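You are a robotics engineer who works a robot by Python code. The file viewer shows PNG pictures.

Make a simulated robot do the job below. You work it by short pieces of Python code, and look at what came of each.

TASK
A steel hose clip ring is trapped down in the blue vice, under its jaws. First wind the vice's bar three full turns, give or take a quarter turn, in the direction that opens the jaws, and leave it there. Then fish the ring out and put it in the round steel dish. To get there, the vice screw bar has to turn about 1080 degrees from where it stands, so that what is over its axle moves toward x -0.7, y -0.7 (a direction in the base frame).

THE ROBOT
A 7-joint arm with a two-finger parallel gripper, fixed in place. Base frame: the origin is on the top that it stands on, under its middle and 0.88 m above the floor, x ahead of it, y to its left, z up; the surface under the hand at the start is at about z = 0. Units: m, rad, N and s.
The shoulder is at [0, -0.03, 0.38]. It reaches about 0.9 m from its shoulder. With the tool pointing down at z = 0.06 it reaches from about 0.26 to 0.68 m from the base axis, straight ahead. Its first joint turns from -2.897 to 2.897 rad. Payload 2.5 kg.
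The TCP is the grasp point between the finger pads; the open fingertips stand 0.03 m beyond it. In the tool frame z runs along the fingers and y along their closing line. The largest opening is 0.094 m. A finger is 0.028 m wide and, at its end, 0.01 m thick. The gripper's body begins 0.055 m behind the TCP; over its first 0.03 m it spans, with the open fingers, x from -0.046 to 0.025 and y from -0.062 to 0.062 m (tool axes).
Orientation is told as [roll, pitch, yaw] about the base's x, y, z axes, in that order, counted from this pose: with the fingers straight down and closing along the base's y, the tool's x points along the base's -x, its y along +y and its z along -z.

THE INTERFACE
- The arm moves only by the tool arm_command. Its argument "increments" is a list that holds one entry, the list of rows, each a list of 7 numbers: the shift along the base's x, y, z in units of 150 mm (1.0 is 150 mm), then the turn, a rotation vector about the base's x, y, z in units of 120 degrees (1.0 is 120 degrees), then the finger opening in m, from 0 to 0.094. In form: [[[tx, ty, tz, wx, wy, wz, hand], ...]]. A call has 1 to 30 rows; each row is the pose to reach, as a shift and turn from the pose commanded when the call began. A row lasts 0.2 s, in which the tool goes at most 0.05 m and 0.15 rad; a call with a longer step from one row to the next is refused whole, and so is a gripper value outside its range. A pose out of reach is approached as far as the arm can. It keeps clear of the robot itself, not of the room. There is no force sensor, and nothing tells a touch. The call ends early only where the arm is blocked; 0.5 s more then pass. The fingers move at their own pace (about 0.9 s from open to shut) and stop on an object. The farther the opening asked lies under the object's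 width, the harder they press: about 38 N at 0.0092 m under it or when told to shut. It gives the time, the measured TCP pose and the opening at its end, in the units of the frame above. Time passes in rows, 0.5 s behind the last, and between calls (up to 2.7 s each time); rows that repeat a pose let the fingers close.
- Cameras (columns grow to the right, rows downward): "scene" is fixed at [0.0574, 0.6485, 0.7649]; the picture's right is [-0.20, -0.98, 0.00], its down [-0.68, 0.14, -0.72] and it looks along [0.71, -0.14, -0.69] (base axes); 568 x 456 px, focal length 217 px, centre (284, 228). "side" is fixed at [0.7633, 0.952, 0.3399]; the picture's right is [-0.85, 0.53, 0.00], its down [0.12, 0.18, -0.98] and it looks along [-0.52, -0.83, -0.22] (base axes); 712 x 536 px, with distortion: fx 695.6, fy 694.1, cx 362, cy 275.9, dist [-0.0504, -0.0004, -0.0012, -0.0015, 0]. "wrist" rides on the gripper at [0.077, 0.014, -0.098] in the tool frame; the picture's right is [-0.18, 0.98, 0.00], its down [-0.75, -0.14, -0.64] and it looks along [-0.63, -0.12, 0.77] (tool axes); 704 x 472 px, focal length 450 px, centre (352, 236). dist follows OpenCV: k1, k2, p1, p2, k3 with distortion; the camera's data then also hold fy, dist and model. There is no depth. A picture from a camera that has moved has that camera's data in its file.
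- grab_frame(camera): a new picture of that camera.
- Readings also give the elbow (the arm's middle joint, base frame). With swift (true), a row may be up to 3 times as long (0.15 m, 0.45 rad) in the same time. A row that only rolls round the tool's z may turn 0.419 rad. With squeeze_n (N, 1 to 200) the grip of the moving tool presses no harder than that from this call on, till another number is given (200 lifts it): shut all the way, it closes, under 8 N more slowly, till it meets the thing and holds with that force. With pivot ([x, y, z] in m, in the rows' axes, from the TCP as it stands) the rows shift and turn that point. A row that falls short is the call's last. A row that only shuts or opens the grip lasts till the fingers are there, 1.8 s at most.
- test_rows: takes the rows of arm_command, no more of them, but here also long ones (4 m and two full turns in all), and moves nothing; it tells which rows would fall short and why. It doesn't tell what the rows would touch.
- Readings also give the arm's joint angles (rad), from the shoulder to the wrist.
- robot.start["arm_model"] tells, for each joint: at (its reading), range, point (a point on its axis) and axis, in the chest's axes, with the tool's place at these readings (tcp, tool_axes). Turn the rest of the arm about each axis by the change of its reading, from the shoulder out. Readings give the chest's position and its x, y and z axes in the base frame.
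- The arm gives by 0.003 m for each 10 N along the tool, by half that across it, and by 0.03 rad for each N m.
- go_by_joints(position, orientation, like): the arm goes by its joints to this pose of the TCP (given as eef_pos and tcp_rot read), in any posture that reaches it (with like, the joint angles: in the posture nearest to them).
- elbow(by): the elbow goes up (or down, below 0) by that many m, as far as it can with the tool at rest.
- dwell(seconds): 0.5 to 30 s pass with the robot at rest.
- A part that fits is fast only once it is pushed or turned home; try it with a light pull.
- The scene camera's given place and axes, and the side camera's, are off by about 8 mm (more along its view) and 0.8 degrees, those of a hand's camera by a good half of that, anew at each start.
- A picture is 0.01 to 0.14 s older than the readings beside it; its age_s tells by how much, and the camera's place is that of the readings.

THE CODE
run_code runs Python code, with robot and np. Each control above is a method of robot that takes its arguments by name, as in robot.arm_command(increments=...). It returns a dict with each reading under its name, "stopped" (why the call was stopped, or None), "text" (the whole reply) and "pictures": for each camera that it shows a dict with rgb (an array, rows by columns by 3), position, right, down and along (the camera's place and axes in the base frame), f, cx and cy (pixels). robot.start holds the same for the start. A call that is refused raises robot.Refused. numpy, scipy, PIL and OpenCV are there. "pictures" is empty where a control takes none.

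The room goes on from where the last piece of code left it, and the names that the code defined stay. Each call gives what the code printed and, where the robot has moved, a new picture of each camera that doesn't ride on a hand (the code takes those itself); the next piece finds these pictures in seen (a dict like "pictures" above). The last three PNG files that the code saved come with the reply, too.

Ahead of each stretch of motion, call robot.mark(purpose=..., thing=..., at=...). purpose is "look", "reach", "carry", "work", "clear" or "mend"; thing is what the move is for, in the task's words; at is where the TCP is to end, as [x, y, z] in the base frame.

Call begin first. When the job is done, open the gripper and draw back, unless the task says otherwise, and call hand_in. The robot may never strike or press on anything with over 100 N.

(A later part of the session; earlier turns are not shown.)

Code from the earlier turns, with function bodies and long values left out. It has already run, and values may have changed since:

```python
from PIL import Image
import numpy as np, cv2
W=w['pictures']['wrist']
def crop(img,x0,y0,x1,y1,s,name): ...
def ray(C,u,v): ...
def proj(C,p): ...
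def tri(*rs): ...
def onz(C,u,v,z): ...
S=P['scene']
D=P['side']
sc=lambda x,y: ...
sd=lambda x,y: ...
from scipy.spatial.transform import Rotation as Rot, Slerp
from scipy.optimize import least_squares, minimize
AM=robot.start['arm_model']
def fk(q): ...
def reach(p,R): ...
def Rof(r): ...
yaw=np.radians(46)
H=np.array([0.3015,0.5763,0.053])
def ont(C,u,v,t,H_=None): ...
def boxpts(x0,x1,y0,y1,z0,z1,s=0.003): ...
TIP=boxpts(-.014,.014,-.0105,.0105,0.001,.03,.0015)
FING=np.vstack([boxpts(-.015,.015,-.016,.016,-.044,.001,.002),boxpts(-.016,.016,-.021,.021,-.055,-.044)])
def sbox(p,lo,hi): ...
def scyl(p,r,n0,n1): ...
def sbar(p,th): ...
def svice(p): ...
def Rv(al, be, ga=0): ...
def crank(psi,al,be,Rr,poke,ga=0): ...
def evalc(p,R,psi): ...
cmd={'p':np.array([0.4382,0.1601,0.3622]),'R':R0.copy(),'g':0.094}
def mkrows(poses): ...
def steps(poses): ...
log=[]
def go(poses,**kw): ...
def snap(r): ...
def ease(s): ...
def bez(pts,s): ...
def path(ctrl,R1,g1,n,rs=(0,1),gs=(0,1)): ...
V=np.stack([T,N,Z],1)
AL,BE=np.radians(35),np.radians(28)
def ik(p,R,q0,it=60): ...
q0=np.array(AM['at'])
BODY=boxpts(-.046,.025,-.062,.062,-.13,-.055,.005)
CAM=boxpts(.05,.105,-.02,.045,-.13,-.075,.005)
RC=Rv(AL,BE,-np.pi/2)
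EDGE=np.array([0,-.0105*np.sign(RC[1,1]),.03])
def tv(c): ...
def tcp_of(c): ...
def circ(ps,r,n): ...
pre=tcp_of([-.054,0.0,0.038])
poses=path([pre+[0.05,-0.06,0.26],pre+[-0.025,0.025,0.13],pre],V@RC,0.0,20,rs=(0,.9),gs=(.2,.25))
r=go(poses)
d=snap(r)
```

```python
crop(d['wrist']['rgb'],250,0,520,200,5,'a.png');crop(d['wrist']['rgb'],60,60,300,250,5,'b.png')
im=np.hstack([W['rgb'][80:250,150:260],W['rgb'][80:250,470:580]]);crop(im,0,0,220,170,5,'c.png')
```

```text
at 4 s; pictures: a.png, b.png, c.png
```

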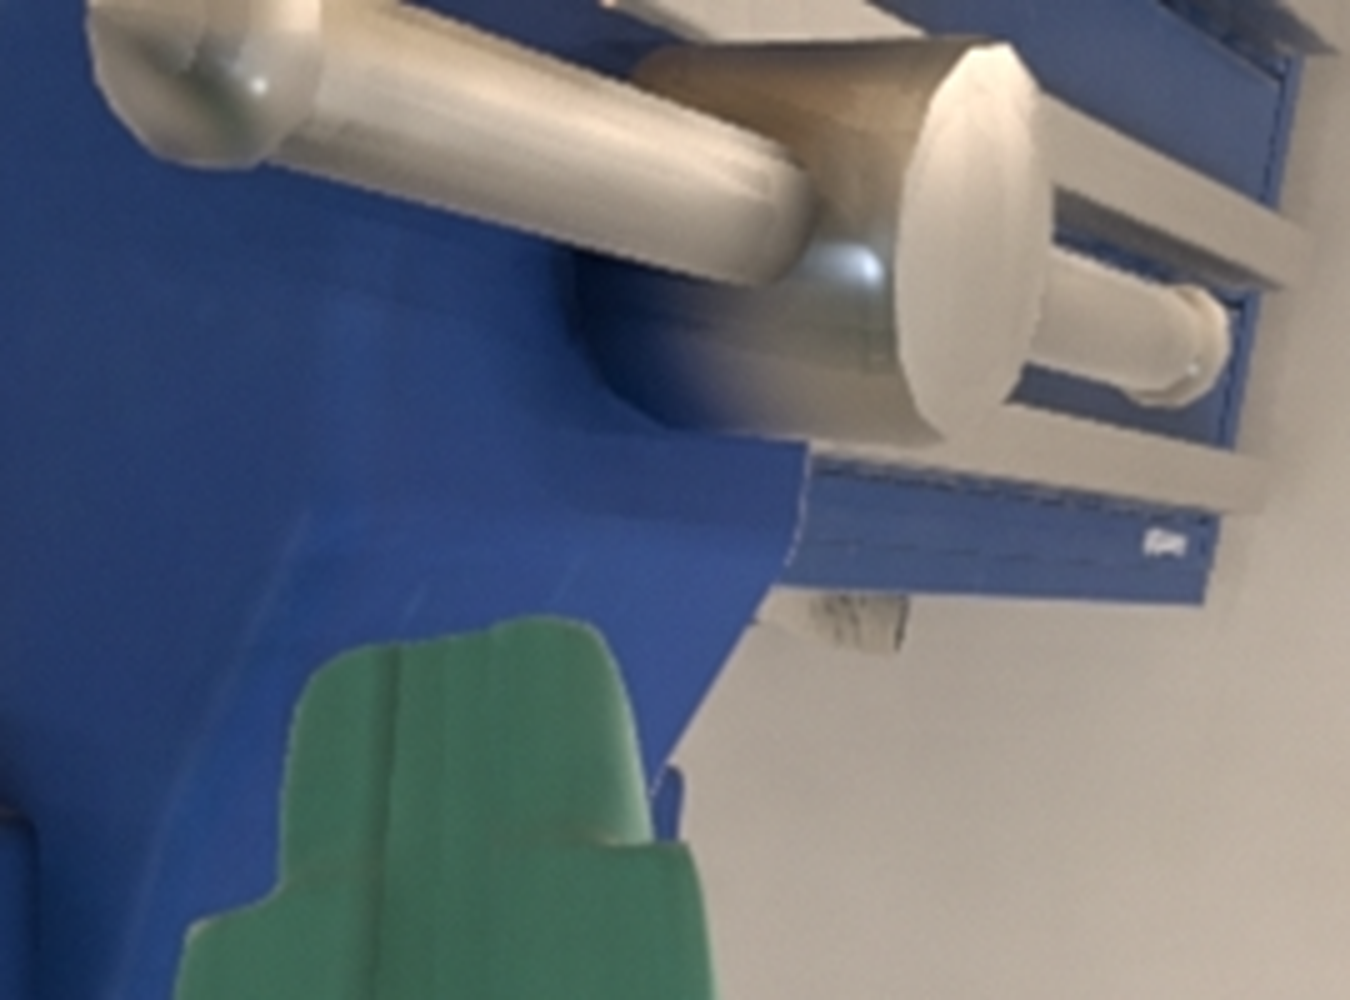

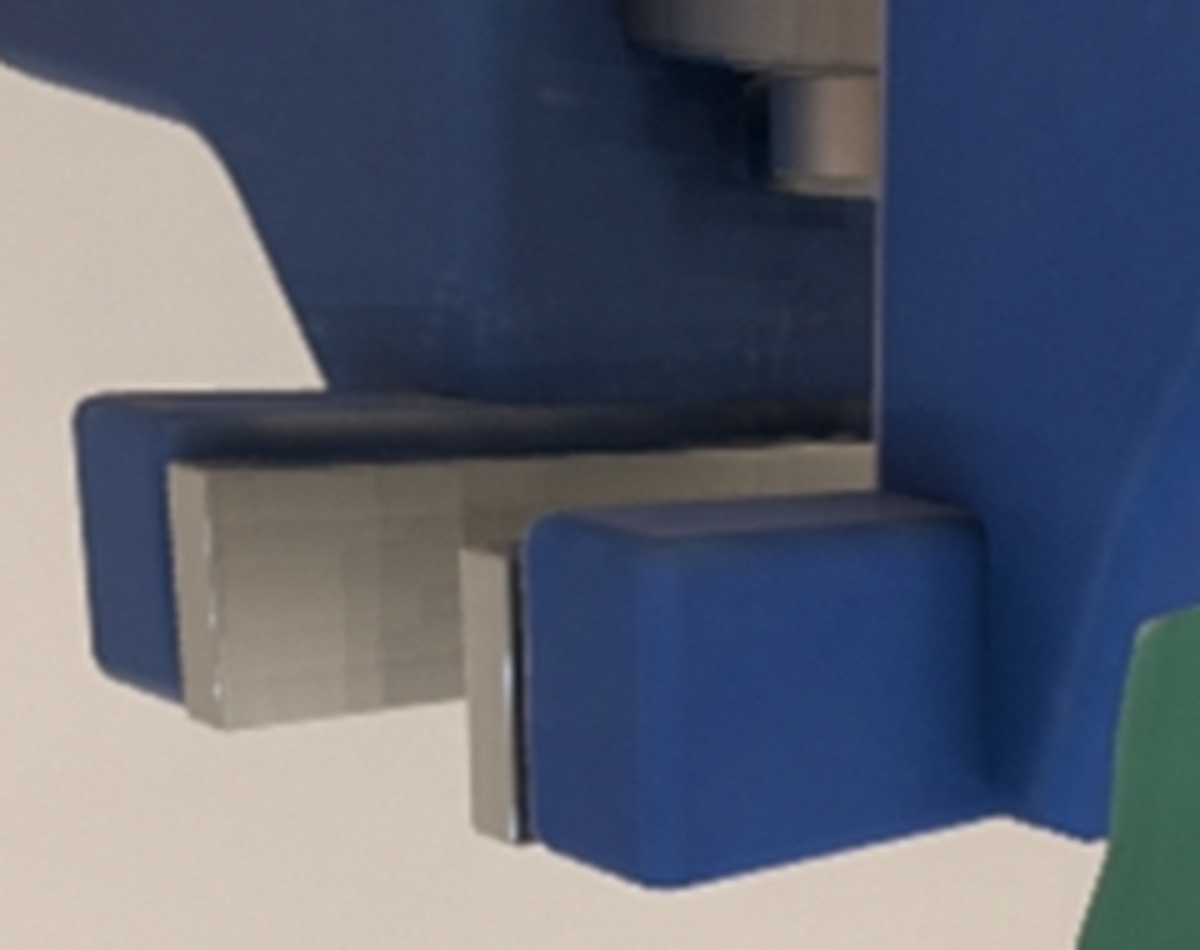

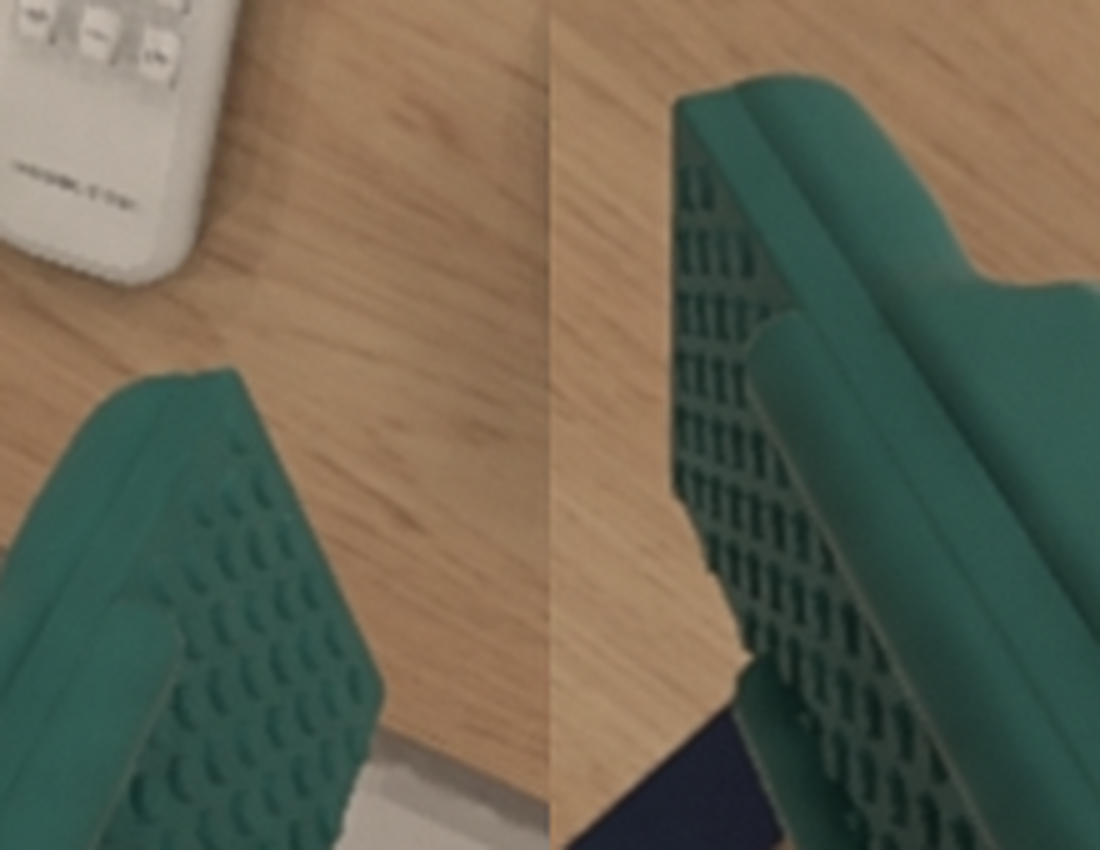

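```python
def px(x0,y0,s): return lambda x,y:np.array([x0+(x+.5)/s-.5,y0+(y+.5)/s-.5])
Rs=Rof(robot.start);ps_=np.array(robot.start['eef_pos'])
def pose_of(d): return np.array(d['r']['eef_pos']),Rof(d['r'])
def adj(C,dx,Rt=None):
    C=dict(C);Rt=np.eye(3) if Rt is None else Rt
    Q=Rot.from_rotvec(Rt@dx[3:]).as_matrix();C['position']=C['position']+Rt@dx[:3]
    for k in('right','down','along'):C[k]=Q@C[k]
    return C
names='Hx Hy Hz yaw L tilt nh w zt ph nf nm hx tz dx dy dz'.split()
x0=np.r_[np.zeros(18),*H,yaw,.073,0,.012,.069,.076,.022,-.115,-.072,.0135,.03,.556,.128,.04]
p1,R1=pose_of(log[0]);W1=log[0]['wrist']
def unpack(x):
    v=dict(zip(names,x[18:]));y=v['yaw'];Vv=np.array([[np.cos(y),-np.sin(y),0],[np.sin(y),np.cos(y),0],[0,0,1]]);Hh=x[18:21]
    return v,Vv,Hh
extra=[]
def res(x,show=False):
    v,Vv,Hh=unpack(x);Wp=lambda *c:Hh+Vv@np.array(c)
    Sc=adj(S,x[:6]);Dc=adj(D,x[6:12]);W0c=adj(W,x[12:18],Rs);W1c=adj(W1,x[12:18],R1)
    L,w,zt,ph,nf,nm,hx,tz=[v[k] for k in'L w zt ph nf nm hx tz'.split()]
    bp=Wp(L,0,L*v['tilt']);bm=Wp(-L,0,-L*v['tilt']);T0=lambda *c:ps_+Rs@np.array(c);T1=lambda *c:p1+R1@np.array(c)
    a=px(540,400,10);wa=px(250,0,5);wb=px(60,60,5);s4=px(290,320,4);s7=px(260,225,7);dish=np.array([v['dx'],v['dy'],v['dz']])
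    O=[(Dc,bp,a(403,935),.5),(Dc,bm,a(284,180),.5),(Dc,Wp(0,v['nh'],0),a(468,527),.8),
       (Dc,Wp(w,nf,zt),s4(617,283),.6),(Dc,Wp(w,nf,zt-ph),s4(617,387),.6),(Dc,Wp(-w,nf,zt),s4(678,75),.6),
       (Dc,Wp(w,nm,zt),s4(810,297),.6),(Dc,Wp(w,nm,zt-ph),s4(808,406),.6),(Dc,Wp(-w,nm,zt),s4(832,86),.6),
       (Dc,T1(0,0,tz),px(480,330,5)(493,287),.8),(Dc,T0(0,-.052,tz),px(170,0,6)(305,766),.8),(Dc,T0(0,.052,tz),px(170,0,6)(509,769),.8),
       (W1c,bm,wa(207,48),1.5),(W1c,bp,wa(1170,345),1),(W1c,Wp(0,v['nh'],0),wa(972,240),1),
       (W1c,Wp(-w,nf,zt),wb(226,730),1),(W1c,Wp(-w,nf,zt-ph),wb(207,464),1),(W1c,Wp(-w,nm,zt),wb(474,830),1),(W1c,Wp(-w,nm,zt-ph),wb(461,548),1),
       (W1c,T1(hx,0,tz),wa(440,638),1.5),
       (W0c,T0(hx,-.047,tz),px(150,80,5)(235,366),1.5),(W0c,T0(-hx,-.047,tz),px(150,80,5)(385,690),1.5),(W0c,T0(hx,.047,tz),px(360,80,5)(675,97),1.5),(W0c,T0(-hx,.047,tz),px(360,80,5)(673,492),1.5),
       (Sc,bp,s7(80,700),1.2),(Sc,bm,s7(365,884),.6),(Sc,Wp(w,nf,zt),s7(213,440),.8),(Sc,Wp(-w,nf,zt),s7(488,590),.8),(Sc,Wp(w,nm,zt),s7(174,500),.8),(Sc,Wp(-w,nm,zt),s7(450,660),.8),
       (Sc,T1(-hx,0,tz),px(260,270,8)(343,570),.8),(Sc,T0(0,.052,tz),px(390,160,10)(128,640),.8),(Sc,T0(0,-.052,tz),px(390,160,10)(440,590),.8),
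       (Sc,dish,s7(825,192),1),(Dc,dish,np.array([145,367]),1.5),(W0c,dish,np.array([341,115]),2)]
    for f in extra:O+=f(x,v,Wp,Sc,Dc)
    e=[(proj(C,p)-u)/s for C,p,u,s in O]
    if show:
        for i,(q,o) in enumerate(zip(e,O)):print(i,q*o[3],end='; ')
    pri=np.r_[x[:3]/.006,x[3:6]/.01,x[6:9]/.006,x[9:12]/.01,x[12:15]/.003,x[15:18]/.006,(tz-.03)/.0005,(hx-.0135)/.001]
    return np.r_[np.concatenate(e),pri]
sol=least_squares(res,x0,x_scale=.01);X=sol.x;res(X,True)
sdv=np.sqrt(np.diag(np.linalg.inv(sol.jac.T@sol.jac)))
print();print(X[:18].reshape(3,6));print({n:(round(a,4),round(b,4)) for n,a,b in zip(names,X[18:],sdv[18:])},np.degrees(X[21]),sol.cost)
```

```text
0 [-0.1348 -0.0467]; 1 [0.0801 0.1301]; 2 [-0.8523 -0.0566]; 3 [ 0.5128 -0.1312]; 4 [-0.1647  0.3992]; 5 [-0.1967 -0.0168]; 6 [ 0.3364 -0.0744]; 7 [-0.329  -0.4814]; 8 [ 0.2353 -0.46  ]; 9 [0.7051 1.5566]; 10 [-0.1848 -0.1413]; 11 [-0.7733 -0.3484]; 12 [-0.1411 -0.5777]; 13 [ 0.1485 -0.869 ]; 14 [0.5921 1.259 ]; 15 [-0.2134 -0.5978]; 16 [-0.0401  0.8911]; 17 [-0.2285 -0.4302]; 18 [ 0.2928 -0.9003]; 19 [ 2.0655 -1.4085]; 20 [-1.1018  0.8614]; 21 [0.1216 1.7496]; 22 [-0.7037  0.9632]; 23 [-1.1421 -1.2108]; 24 [ 0.1323 -0.1439]; 25 [-0.1018  0.3695]; 26 [ 0.2143 -0.6878]; 27 [-0.0883 -0.4435]; 28 [-0.4411 -0.2674]; 29 [-0.0034  0.1025]; 30 [ 0.1627 -0.0503]; 31 [0.1383 0.3299]; 32 [-0.0956  0.153 ]; 33 [0.5359 0.3286]; 34 [1.9136 0.8987]; 35 [-0.1504  3.2902]; 
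[[-0.0005 -0.0003  0.0009  0.0063 -0.0008 -0.0146]
 [ 0.0034  0.0096 -0.0005 -0.001  -0.0053 -0.0037]
 [-0.0012  0.0017  0.0011 -0.0013 -0.0068  0.0048]]
{'Hx': (np.float64(0.2999), np.float64(0.001)), 'Hy': (np.float64(0.5789), np.float64(0.0005)), 'Hz': (np.float64(0.0467), np.float64(0.0004)), 'yaw': (np.float64(0.7882), np.float64(0.0043)), 'L': (np.float64(0.0742), np.float64(0.0007)), 'tilt': (np.float64(-0.0006), np.float64(0.0041)), 'nh': (np.float64(0.0107), np.float64(0.0005)), 'w': (np.float64(0.0701), np.float64(0.0007)), 'zt': (np.float64(0.0782), np.float64(0.0004)), 'ph': (np.float64(0.0233), np.float64(0.0003)), 'nf': (np.float64(-0.1114), np.float64(0.0006)), 'nm': (np.float64(-0.0728), np.float64(0.0005)), 'hx': (np.float64(0.0137), np.float64(0.0003)), 'tz': (np.float64(0.03), np.float64(0.0005)), 'dx': (np.float64(0.558), np.float64(0.0016)), 'dy': (np.float64(0.1286), np.float64(0.0022)), 'dz': (np.float64(0.0397), np.float64(0.0021))} 45.15965983085705 19.225252331385846
at 4 s; pictures: none, as the robot has not moved
```

```python
v,V,H=unpack(X);H=H.copy();T,N=V[:,0],V[:,1]
Sc=adj(S,X[:6]);Dc=adj(D,X[6:12])
def Wc(d): return adj(d['wrist'],X[12:18],Rof(d['r']))
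RW=V@RC
def pk(ps): return -np.interp(ps,[-20,40,110,171],[.011,.010,.009,.008])
def cp(ps): return circ(ps,np.interp(ps,[-30,20,90,171],[.052,.054,.055,.056]),pk(ps))
RET=[(-.022,.006,-.043),(-.029,.018,-.006),(-.015,.021,.032),(.013,.015,.047),(.034,.001,.041),(.032,-.010,.041)]
PUSH=[-15,10,36,62,88,114,138,158,171]
def sim(cs,th,tau=.13,err=np.zeros(3),show=True):
    cs=np.array(cs,float);tt=np.arange(len(cs))*.2;ts=np.arange(0,tt[-1]+.5,.02)
    c=cs[0].copy();worst=1;out=[]
    for k,t_ in enumerate(ts):
        aim=np.array([np.interp(t_,tt,cs[:,i]) for i in range(3)]);c+=(aim-c)*(1-np.exp(-.02/tau))
        p=tv(c+err);fp=np.vstack([TIP,FING])@RC.T+p;bp=np.vstack([BODY,CAM])@RC.T+p
        n=0
        while sbar(fp,np.radians(th)).min()<0 and n<60: th+=.5;n+=1
        s=sbar(fp,np.radians(th));cpt=fp[s.argmin()]
        cl=min(svice(np.vstack([fp,bp])).min(),sbar(bp,np.radians(th)).min());worst=min(worst,cl)
        if n>=60: print('JAM',t_)
        if show and k%5==0: print(round(t_,1),c,'th',th,'gap',round(s.min(),4),'r',round(np.hypot(cpt[0],cpt[2]),3),'n',round(cpt[1],4),'clear',round(cl,4),'reach',round(reach(H+V@p+.015*N,RW),3))
    return th,worst
loop=[cp(171)]+RET+[cp(a) for a in PUSH]
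print(sim(loop,12))
for e in[(0,.003,0),(0,-.003,0),(.003,0,.003),(-.003,0,-.003)]:print(e,sim(loop,8,err=np.array(e),show=False))
c_now=V.T@(cmd['p']-H)+RC@EDGE;print(c_now)
first=[(-.053,-.004,.038),(-.053,-.008,.026),cp(78),cp(96),cp(116),cp(136),cp(153),cp(165),cp(171)]
print(sim([c_now]+first,90,show=False))
```

```text
0.0 [-0.0088 -0.008  -0.0553] th 12 gap 0.0015 r 0.047 n 0.0031 clear 0.0231 reach 0.668
0.1 [-0.0111 -0.0055 -0.0531] th 12 gap 0.0043 r 0.044 n 0.0043 clear 0.0228 reach 0.667
0.2 [-0.0157 -0.0006 -0.0488] th 12 gap 0.0098 r 0.039 n 0.0068 clear 0.0215 reach 0.664
0.3 [-0.0203  0.0051 -0.0391] th 12 gap 0.0147 r 0.03 n 0.0088 clear 0.0151 reach 0.66
0.4 [-0.0244  0.0109 -0.0247] th 12 gap 0.0182 r 0.022 n 0.0109 clear 0.0061 reach 0.655
0.5 [-0.0244  0.0152 -0.0079] th 12 gap 0.018 r 0.018 n 0.0152 clear 0.0047 reach 0.65
0.6 [-0.0206  0.0181  0.01  ] th 12 gap 0.0157 r 0.026 n 0.0181 clear 0.01 reach 0.648
0.7 [-0.0126  0.0186  0.0245] th 12 gap 0.0141 r 0.035 n 0.0186 clear 0.0101 reach 0.649
0.8 [-0.0014  0.0172  0.0352] th 12 gap 0.0127 r 0.027 n 0.0172 clear 0.0106 reach 0.653
0.9 [0.01   0.0135 0.0405] th 12 gap 0.0119 r 0.028 n 0.0135 clear 0.0133 reach 0.657
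1.0 [0.021  0.0081 0.0413] th 12 gap 0.015 r 0.034 n 0.0147 clear 0.0173 reach 0.662
1.1 [0.0276 0.0023 0.0411] th 12 gap 0.0109 r 0.041 n 0.0145 clear 0.0203 reach 0.664
1.2 [ 0.0302 -0.0033  0.0411] th 12 gap 0.0073 r 0.04 n 0.0088 clear 0.0152 reach 0.663
1.3 [ 0.0279 -0.0071  0.0428] th 12 gap 0.0033 r 0.043 n 0.0062 clear 0.0115 reach 0.658
1.4 [ 0.0219 -0.009   0.0462] th 15.5 gap 0.0002 r 0.046 n 0.0031 clear 0.0102 reach 0.651
1.5 [ 0.0134 -0.01    0.049 ] th 24.5 gap 0.0001 r 0.053 n 0.0033 clear 0.0108 reach 0.643
1.6 [ 0.0033 -0.0103  0.0509] th 33.0 gap 0.0001 r 0.059 n 0.003 clear 0.0118 reach 0.635
1.7 [-0.0075 -0.0103  0.0503] th 41.5 gap 0.0001 r 0.063 n 0.0018 clear 0.0114 reach 0.627
1.8 [-0.0185 -0.0102  0.0477] th 50.5 gap 0.0003 r 0.071 n 0.0041 clear 0.0098 reach 0.62
1.9 [-0.0286 -0.0101  0.0424] th 59.5 gap 0.0002 r 0.073 n 0.0021 clear 0.0087 reach 0.614
2.0 [-0.0376 -0.0099  0.0351] th 69.0 gap 0.0 r 0.043 n -0.0001 clear 0.0108 reach 0.61
2.1 [-0.0445 -0.0097  0.0258] th 83.0 gap 0.0 r 0.045 n 0.0013 clear 0.012 reach 0.609
2.2 [-0.0495 -0.0095  0.0151] th 96.0 gap 0.0001 r 0.049 n 0.0015 clear 0.0134 reach 0.609
2.3 [-0.0516 -0.0093  0.0037] th 108.0 gap 0.0 r 0.053 n 0.0017 clear 0.0151 reach 0.612
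2.4 [-0.0514 -0.0092 -0.0081] th 119.5 gap 0.0001 r 0.057 n 0.0019 clear 0.0151 reach 0.617
2.5 [-0.0486 -0.009  -0.0192] th 130.0 gap 0.0001 r 0.06 n 0.0021 clear 0.0131 reach 0.624
2.6 [-0.0437 -0.0088 -0.0293] th 140.0 gap 0.0002 r 0.063 n 0.0023 clear 0.0106 reach 0.632
2.7 [-0.0373 -0.0086 -0.0376] th 149.0 gap 0.0003 r 0.065 n 0.0025 clear 0.0112 reach 0.64
2.8 [-0.03   -0.0084 -0.0443] th 160.5 gap 0.0001 r 0.039 n 0.0026 clear 0.0156 reach 0.648
2.9 [-0.023  -0.0083 -0.0489] th 172.0 gap 0.0003 r 0.041 n 0.0028 clear 0.0195 reach 0.655
3.0 [-0.0165 -0.0081 -0.052 ] th 181.0 gap 0.0003 r 0.043 n 0.0029 clear 0.0221 reach 0.661
3.1 [-0.0123 -0.0081 -0.0538] th 186.0 gap 0.0002 r 0.045 n 0.0018 clear 0.0236 reach 0.665
3.2 [-0.0104 -0.008  -0.0546] th 188.5 gap 0.0004 r 0.046 n 0.0018 clear 0.0233 reach 0.666
3.3 [-0.0095 -0.008  -0.055 ] th 189.5 gap 0.0003 r 0.046 n 0.0018 clear 0.0232 reach 0.667
3.4 [-0.0091 -0.008  -0.0552] th 190.0 gap 0.0004 r 0.046 n 0.0018 clear 0.0231 reach 0.668
(190.0, np.float64(0.003989537338088934))
(0, 0.003, 0) (188.0, np.float64(0.005848609845236142))
(0, -0.003, 0) (192.0, np.float64(0.0025252709160031917))
(0.003, 0, 0.003) (194.5, np.float64(0.0011516451746853666))
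(-0.003, 0, -0.003) (186.0, np.float64(0.006682891534161382))
[-0.0551 -0.004   0.0443]
(190.0, np.float64(0.01020573703482829))
at 4 s; pictures: none, as the robot has not moved
```

```python
RET=[(-.029,.006,-.044),(-.040,.019,-.008),(-.025,.024,.034),(.011,.016,.051),(.034,.001,.043),(.032,-.010,.042)]
loop=[cp(171)]+RET+[cp(a) for a in PUSH]
for e in[(0,0,0),(0,-.003,0),(.003,0,.003),(-.003,0,-.003)]:print(e,sim(loop,10,err=np.array(e),show=False))
PITCH=0.005
def cpose(c,turn): return (H+V@(tv(c)+[0,PITCH*turn/360,0]),RW,0.0)
turns=[0,0,10,26,44,62,80,94,100]
poses=[cpose(c,t_) for c,t_ in zip(first,turns)]
print(steps(poses));tr=robot.test_rows(increments=mkrows(poses))['text'];print(tr)
if 'every row' in tr:
    robot.mark(purpose='work',thing="vice's bar",at=[float(x) for x in poses[-1][0]])
    r=go(poses);d=snap(r)
    Image.fromarray(d['wrist']['rgb']).save('w.png')
    crop(d['side']['rgb'],420,330,712,536,4,'a.png');crop(d['scene']['rgb'],260,270,400,390,8,'b.png')
```

```text
(0, 0, 0) (190.0, np.float64(0.008501438384993721))
(0, -0.003, 0) (192.0, np.float64(0.005559467723940698))
(0.003, 0, 0.003) (194.5, np.float64(0.008689197786577825))
(-0.003, 0, -0.003) (186.0, np.float64(0.008351928978473509))
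(np.float64(0.019265857138296726), 0.014666702788310462, np.float64(0.6605371886139882), 9)
every row is in reach
clock: 7.2
eef_pos: [0.268, 0.5752, 0.0008]
tcp_rot: [-0.608, -1.083, 0.784]
grip_width: 0.0
joint angles: [-1.625, 1.691, -0.454, 0.841, -1.011, 0.901, 2.053]
elbow: [-0.0025, 0.3243, 0.3022]
joints allow a turn about the tool's z of: [1.047, -5.061]
chest position: [0.0001, 0.0004, 0.3798]
chest axes: [[1.0, 0.0, 0.0], [0.0, 1.0, 0.0], [0.0, 0.0, 1.0]]
err [-0.0005  0.0006  0.0007] [ 0.0016  0.0003 -0.0017] stopped None
at 7 s; pictures: scene, side, w.png, a.png, b.png
```

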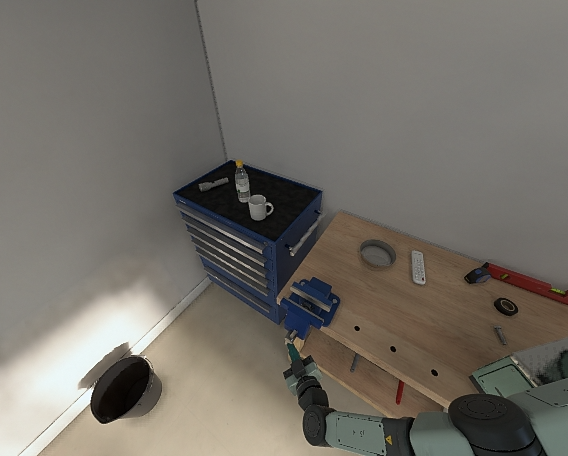

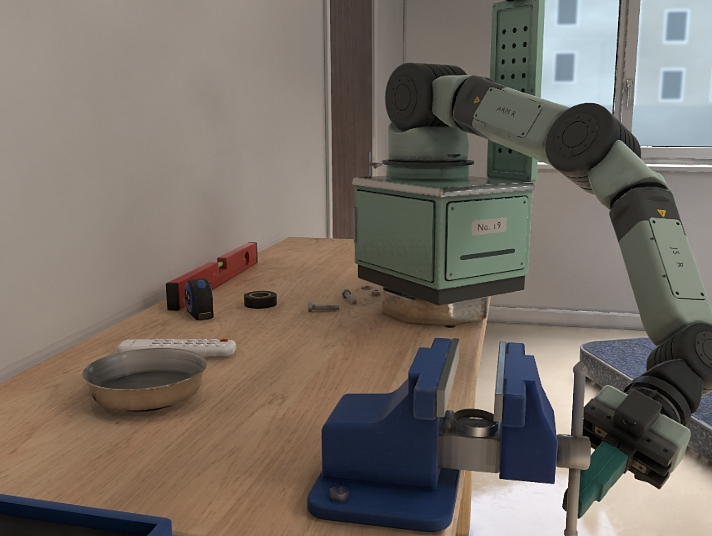

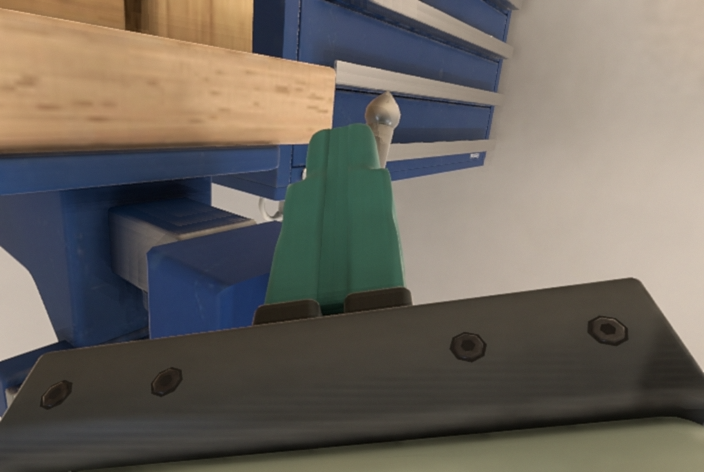

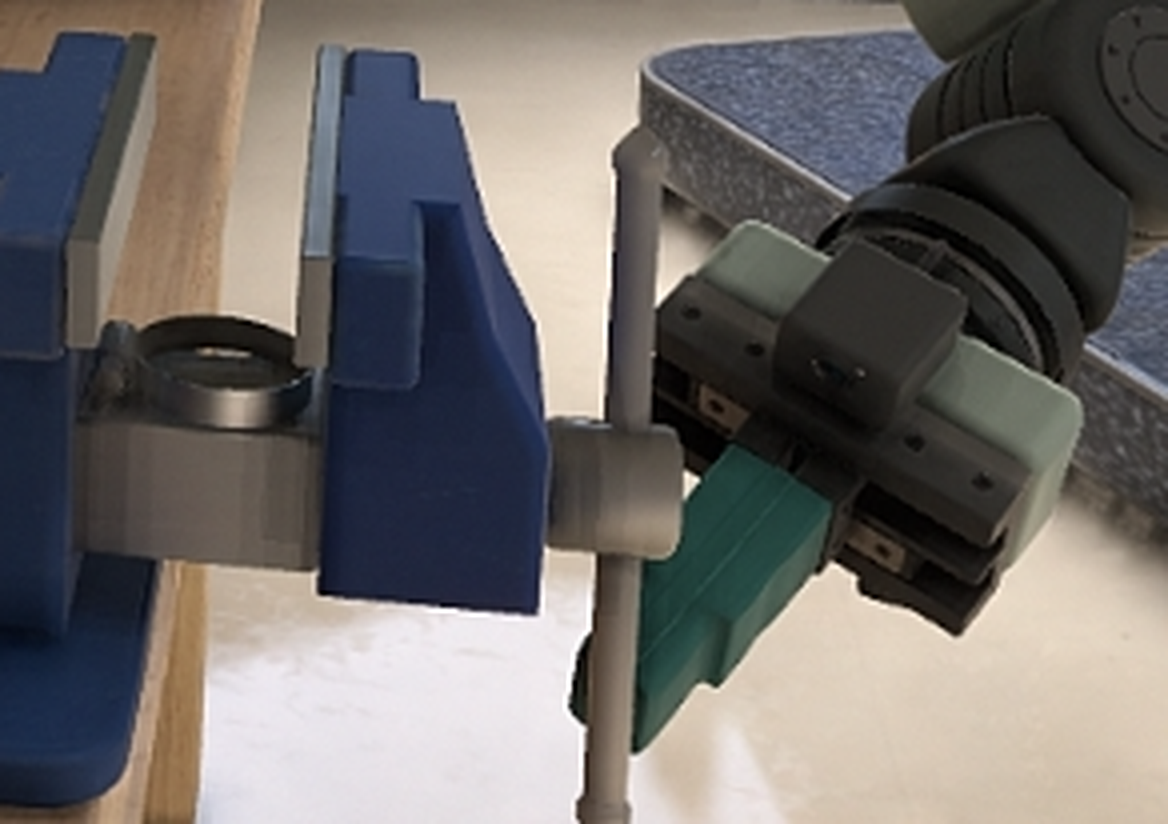

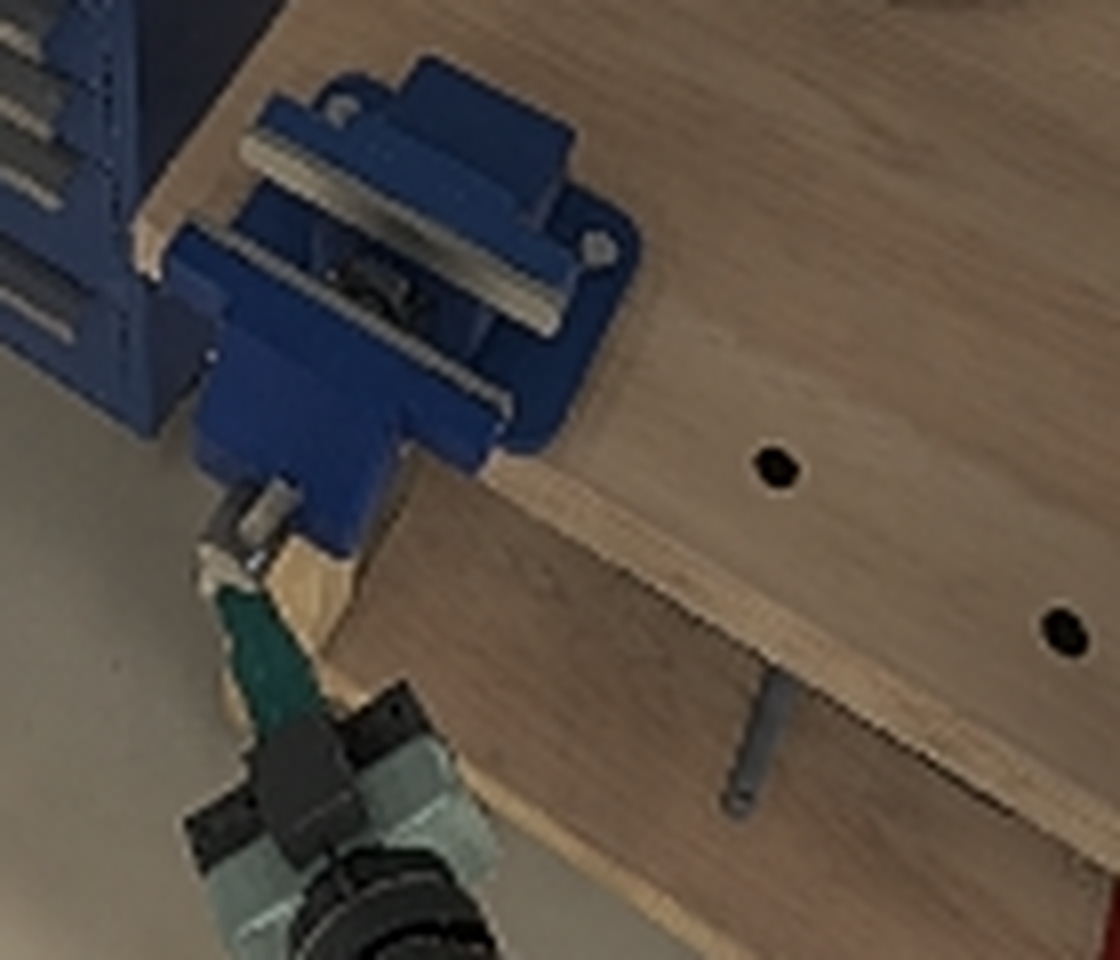

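```python
from scipy.ndimage import map_coordinates, gaussian_filter
def jaw_shift(img):
    g0=gaussian_filter(D['rgb'].astype(float),(.7,.7,0));g1=gaussian_filter(img.astype(float),(.7,.7,0))
    # end face of the moving jaw's wing and plate (t=+w)
    nn,zz=np.meshgrid(np.arange(-.0735,-.046,.0005),np.arange(.057,.079,.001))
    def samp(g,dn):
        pts=H+np.stack([np.full(nn.size,v['w']),nn.ravel()+dn,zz.ravel()],1)@V.T
        u=proj(Dc,pts);a=np.stack([map_coordinates(g[...,k],[u[:,1],u[:,0]],order=1) for k in range(3)],1);a-=a.mean(0);return a/np.linalg.norm(a)
    a=samp(g0,0);ds=np.arange(-.003,.035,.00005);sc_=[(a*samp(g1,x)).sum() for x in ds]
    return round(ds[int(np.argmax(sc_))],5),round(max(sc_),3)
def onn(C,u,v_,n):
    o,dd=ray(C,u,v_);p=o+dd*((n-(o-H)@N)/(dd@N));return V.T@(p-H)
js=jaw_shift(d['side']['rgb']);print(js)
def fit_th(obs,dn):
    def f(x):
        b=np.array([-np.sin(x[0]),0,np.cos(x[0])])*v['L']
        return np.concatenate([proj(C,H+V@(s*b+[0,dn,0]))-u for C,s,u in obs])
    s=min((least_squares(f,[a]) for a in(0,1.5,3,4.5)),key=lambda s:s.cost);return np.degrees(s.x[0]),s.fun
print(fit_th([(Wc(d),-1,np.array([383,111])),(Dc,1,px(420,330,4)(640,157)),(Sc,1,px(260,270,8)(283,497))],js[0]))
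```

```text
(np.float64(0.0017), np.float64(0.992))
(np.float64(11.001227288567563), array([-2.5133,  6.5753,  0.0029,  1.2732, -0.1608, -0.5055]))
at 7 s; pictures: none, as the robot has not moved
```

```python
PITCH=0.006
PT=[24,44,66,94,122,146,165,176,180]
def loop_poses(t0): return [cpose(c,t0) for c in RET]+[cpose(cp(a),t0+b) for a,b in zip(PUSH,PT)]
def look(r):
    d=snap(r);Image.fromarray(d['wrist']['rgb']).save('w.png');crop(d['side']['rgb'],420,330,712,536,4,'a.png')
    print('jaw',jaw_shift(d['side']['rgb']));return d
poses=loop_poses(101)
print(steps(poses));tr=robot.test_rows(increments=mkrows(poses))['text'];print(tr)
if 'every row' in tr:
    robot.mark(purpose='work',thing="vice's bar",at=[float(x) for x in poses[-1][0]])
    d=look(go(poses))
```

```text
(np.float64(0.04487761134463374), 0.0, np.float64(0.6623061259842503), 15)
every row is in reach
clock: 10.7
eef_pos: [0.2654, 0.5773, 0.0009]
tcp_rot: [-0.614, -1.085, 0.787]
grip_width: 0.0
joint angles: [-1.621, 1.696, -0.443, 0.82, -1.014, 0.916, 2.042]
elbow: [-0.0021, 0.329, 0.3009]
joints allow a turn about the tool's z of: [1.047, -5.061]
chest position: [0.0001, 0.0004, 0.3798]
chest axes: [[1.0, 0.0, 0.0], [0.0, 1.0, 0.0], [0.0, 0.0, 1.0]]
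err [-0.0008  0.0004  0.0008] [ 0.001  -0.0031 -0.004 ] stopped None
jaw (np.float64(0.00465), np.float64(0.996))
at 11 s; pictures: scene, side, w.png, a.png
```

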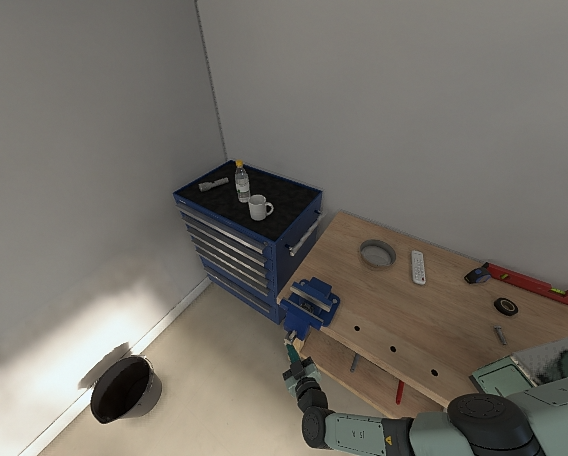

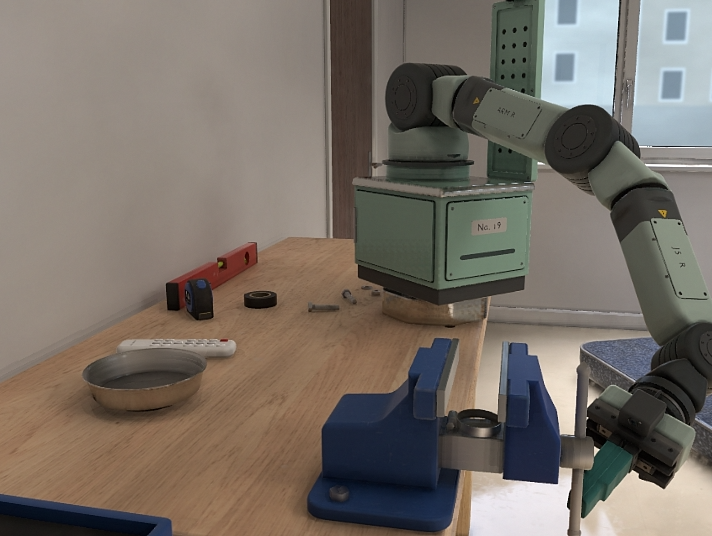

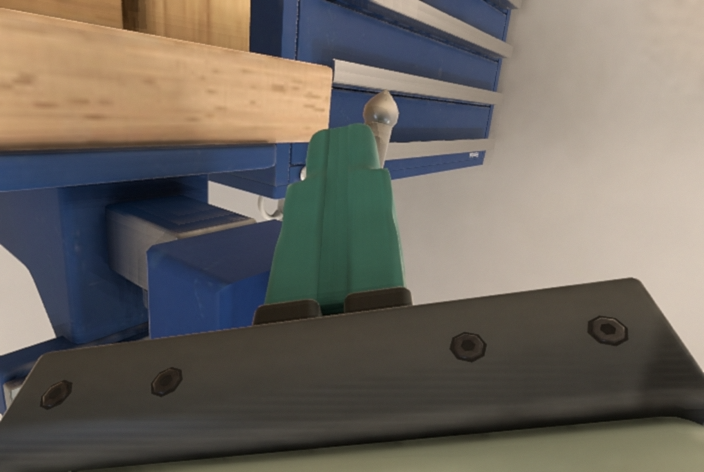

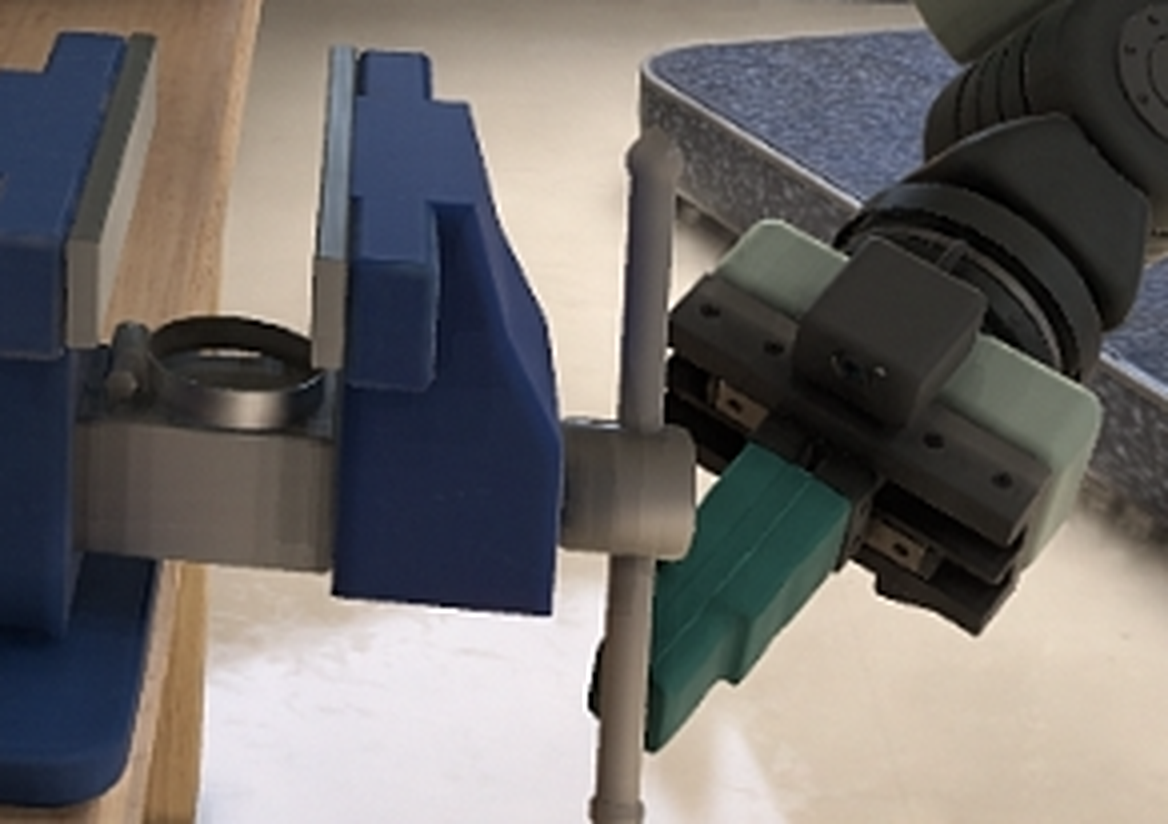

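```python
PUSH2=[-15,11,38,65,92,119,144,165,178]
two=[cp(171)]+RET+[cp(a) for a in PUSH2]+RET+[cp(a) for a in PUSH]
import io,contextlib
for tau in(.06,.13,.2):
    f=io.StringIO()
    with contextlib.redirect_stdout(f): o=sim(two[:17],11,tau=tau,show=False)
    print(tau,o,f.getvalue())
    # second stroke, starting against the angle left by the first
    print('  ',sim(two[14:],o[0]-180 if False else o[0],tau=tau,show=False))
```

```text
0.06 (194.5, np.float64(0.008877061753711427)) 
   (370.0, np.float64(0.00892994509128856))
0.13 (190.0, np.float64(0.008537708660514075)) 
   (370.0, np.float64(0.008501438179707803))
0.2 (185.0, np.float64(0.008652842999319975)) 
   (369.0, np.float64(0.00863249663658986))
at 11 s; pictures: none, as the robot has not moved
```

```python
def two_loops(t0): return [cpose(c,t0) for c in RET]+[cpose(cp(a),t0+b) for a,b in zip(PUSH2,PT)]+loop_poses(t0+180)
poses=two_loops(281)
print(steps(poses));tr=robot.test_rows(increments=mkrows(poses))['text'];print(tr)
if 'every row' in tr and steps(poses)[0]<.0499:
    robot.mark(purpose='work',thing="vice's bar",at=[float(x) for x in poses[-1][0]])
    d=look(go(poses));print('expected',641/360*.006)
```

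```text
(np.float64(0.04487761134463374), 0.0, np.float64(0.6690555638174837), 30)
every row is in reach
clock: 17.1
eef_pos: [0.2599, 0.5807, 0.0009]
tcp_rot: [-0.612, -1.085, 0.79]
grip_width: 0.0
joint angles: [-1.62, 1.705, -0.433, 0.794, -1.012, 0.934, 2.03]
elbow: [-0.0007, 0.3295, 0.2986]
joints allow a turn about the tool's z of: [1.047, -5.061]
chest position: [0.0001, 0.0004, 0.3798]
chest axes: [[1.0, 0.0, 0.0], [0.0, 1.0, 0.0], [0.0, 0.0, 1.0]]
err [-0.002  -0.0005  0.0008] [ 0.0017 -0.0024  0.0008] stopped None
jaw (np.float64(0.01065), np.float64(0.994))
expected 0.010683333333333333
at 17 s; pictures: scene, side, w.png, a.png
```

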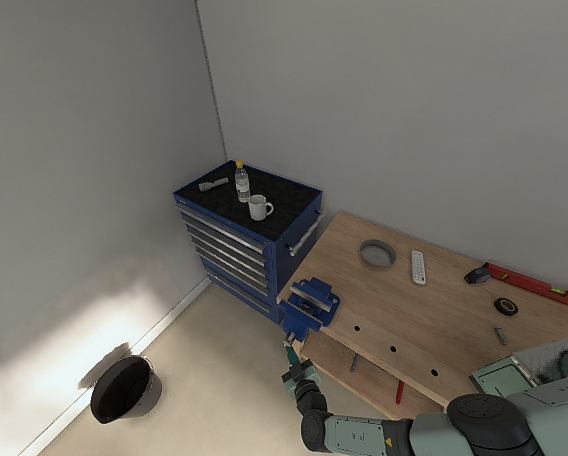

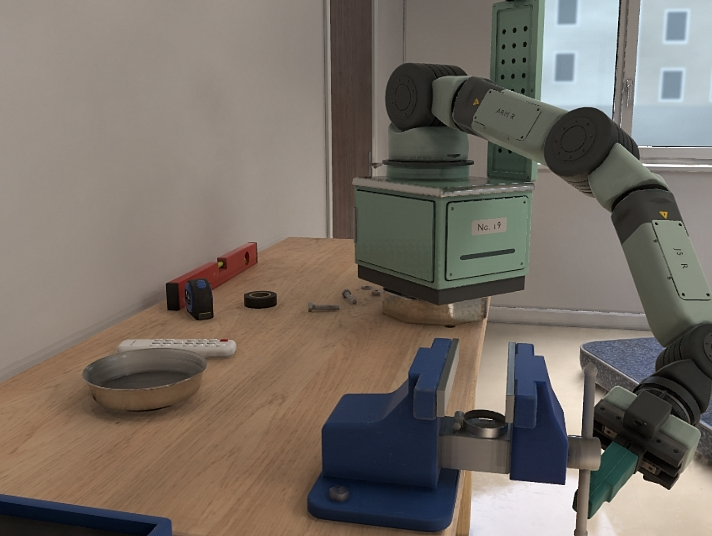

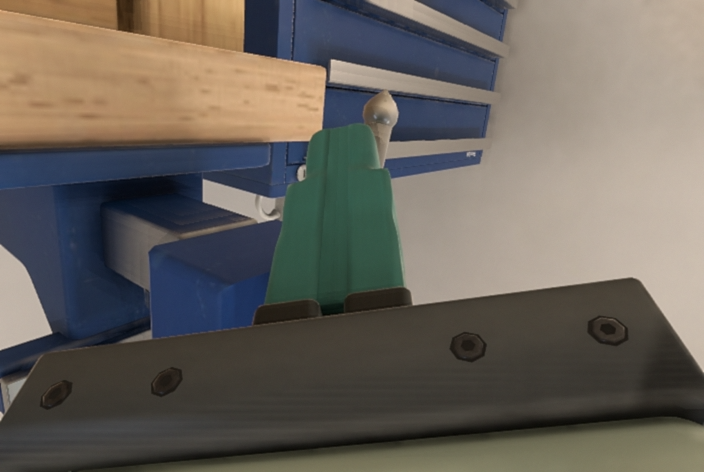

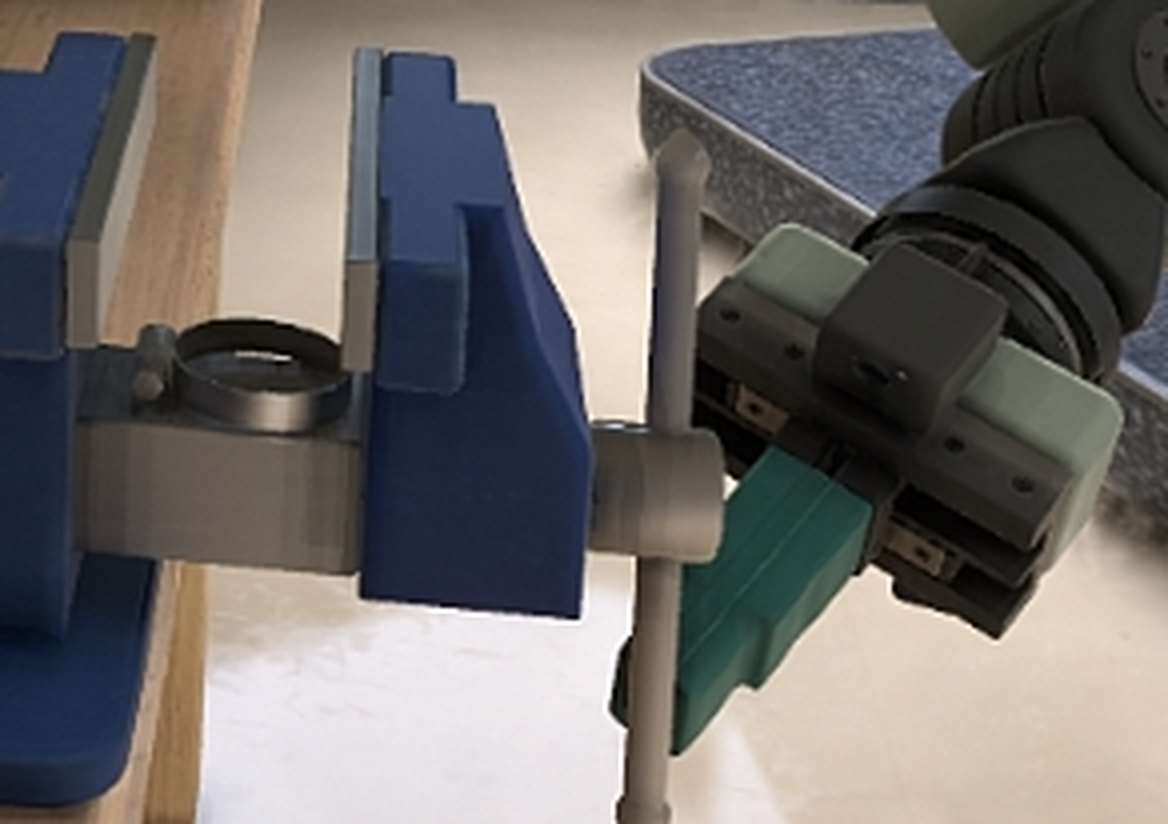

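```python
poses=two_loops(641)
print(steps(poses));tr=robot.test_rows(increments=mkrows(poses))['text'];print(tr)
if 'every row' in tr and steps(poses)[0]<.0499:
    robot.mark(purpose='work',thing="vice's bar",at=[float(x) for x in poses[-1][0]])
    d=look(go(poses));print('expected',1001/360*.006)
    crop(d['side']['rgb'],435,390,525,460,12,'b.png')
```

```text
(np.float64(0.04487761134463378), 0.0, np.float64(0.6723011849877595), 30)
every row is in reach
clock: 23.5
eef_pos: [0.2563, 0.585, 0.002]
tcp_rot: [-0.612, -1.085, 0.79]
grip_width: 0.0
joint angles: [-1.623, 1.716, -0.44, 0.761, -0.988, 0.946, 2.004]
elbow: [-0.0025, 0.3276, 0.2952]
joints allow a turn about the tool's z of: [1.047, -5.061]
chest position: [0.0001, 0.0004, 0.3798]
chest axes: [[1.0, 0.0, 0.0], [0.0, 1.0, 0.0], [0.0, 0.0, 1.0]]
err [-0.0014 -0.0004  0.0019] [ 0.0017 -0.0024  0.0008] stopped None
jaw (np.float64(0.01645), np.float64(0.982))
expected 0.016683333333333335
at 23 s; pictures: scene, side, w.png, a.png, b.png
```

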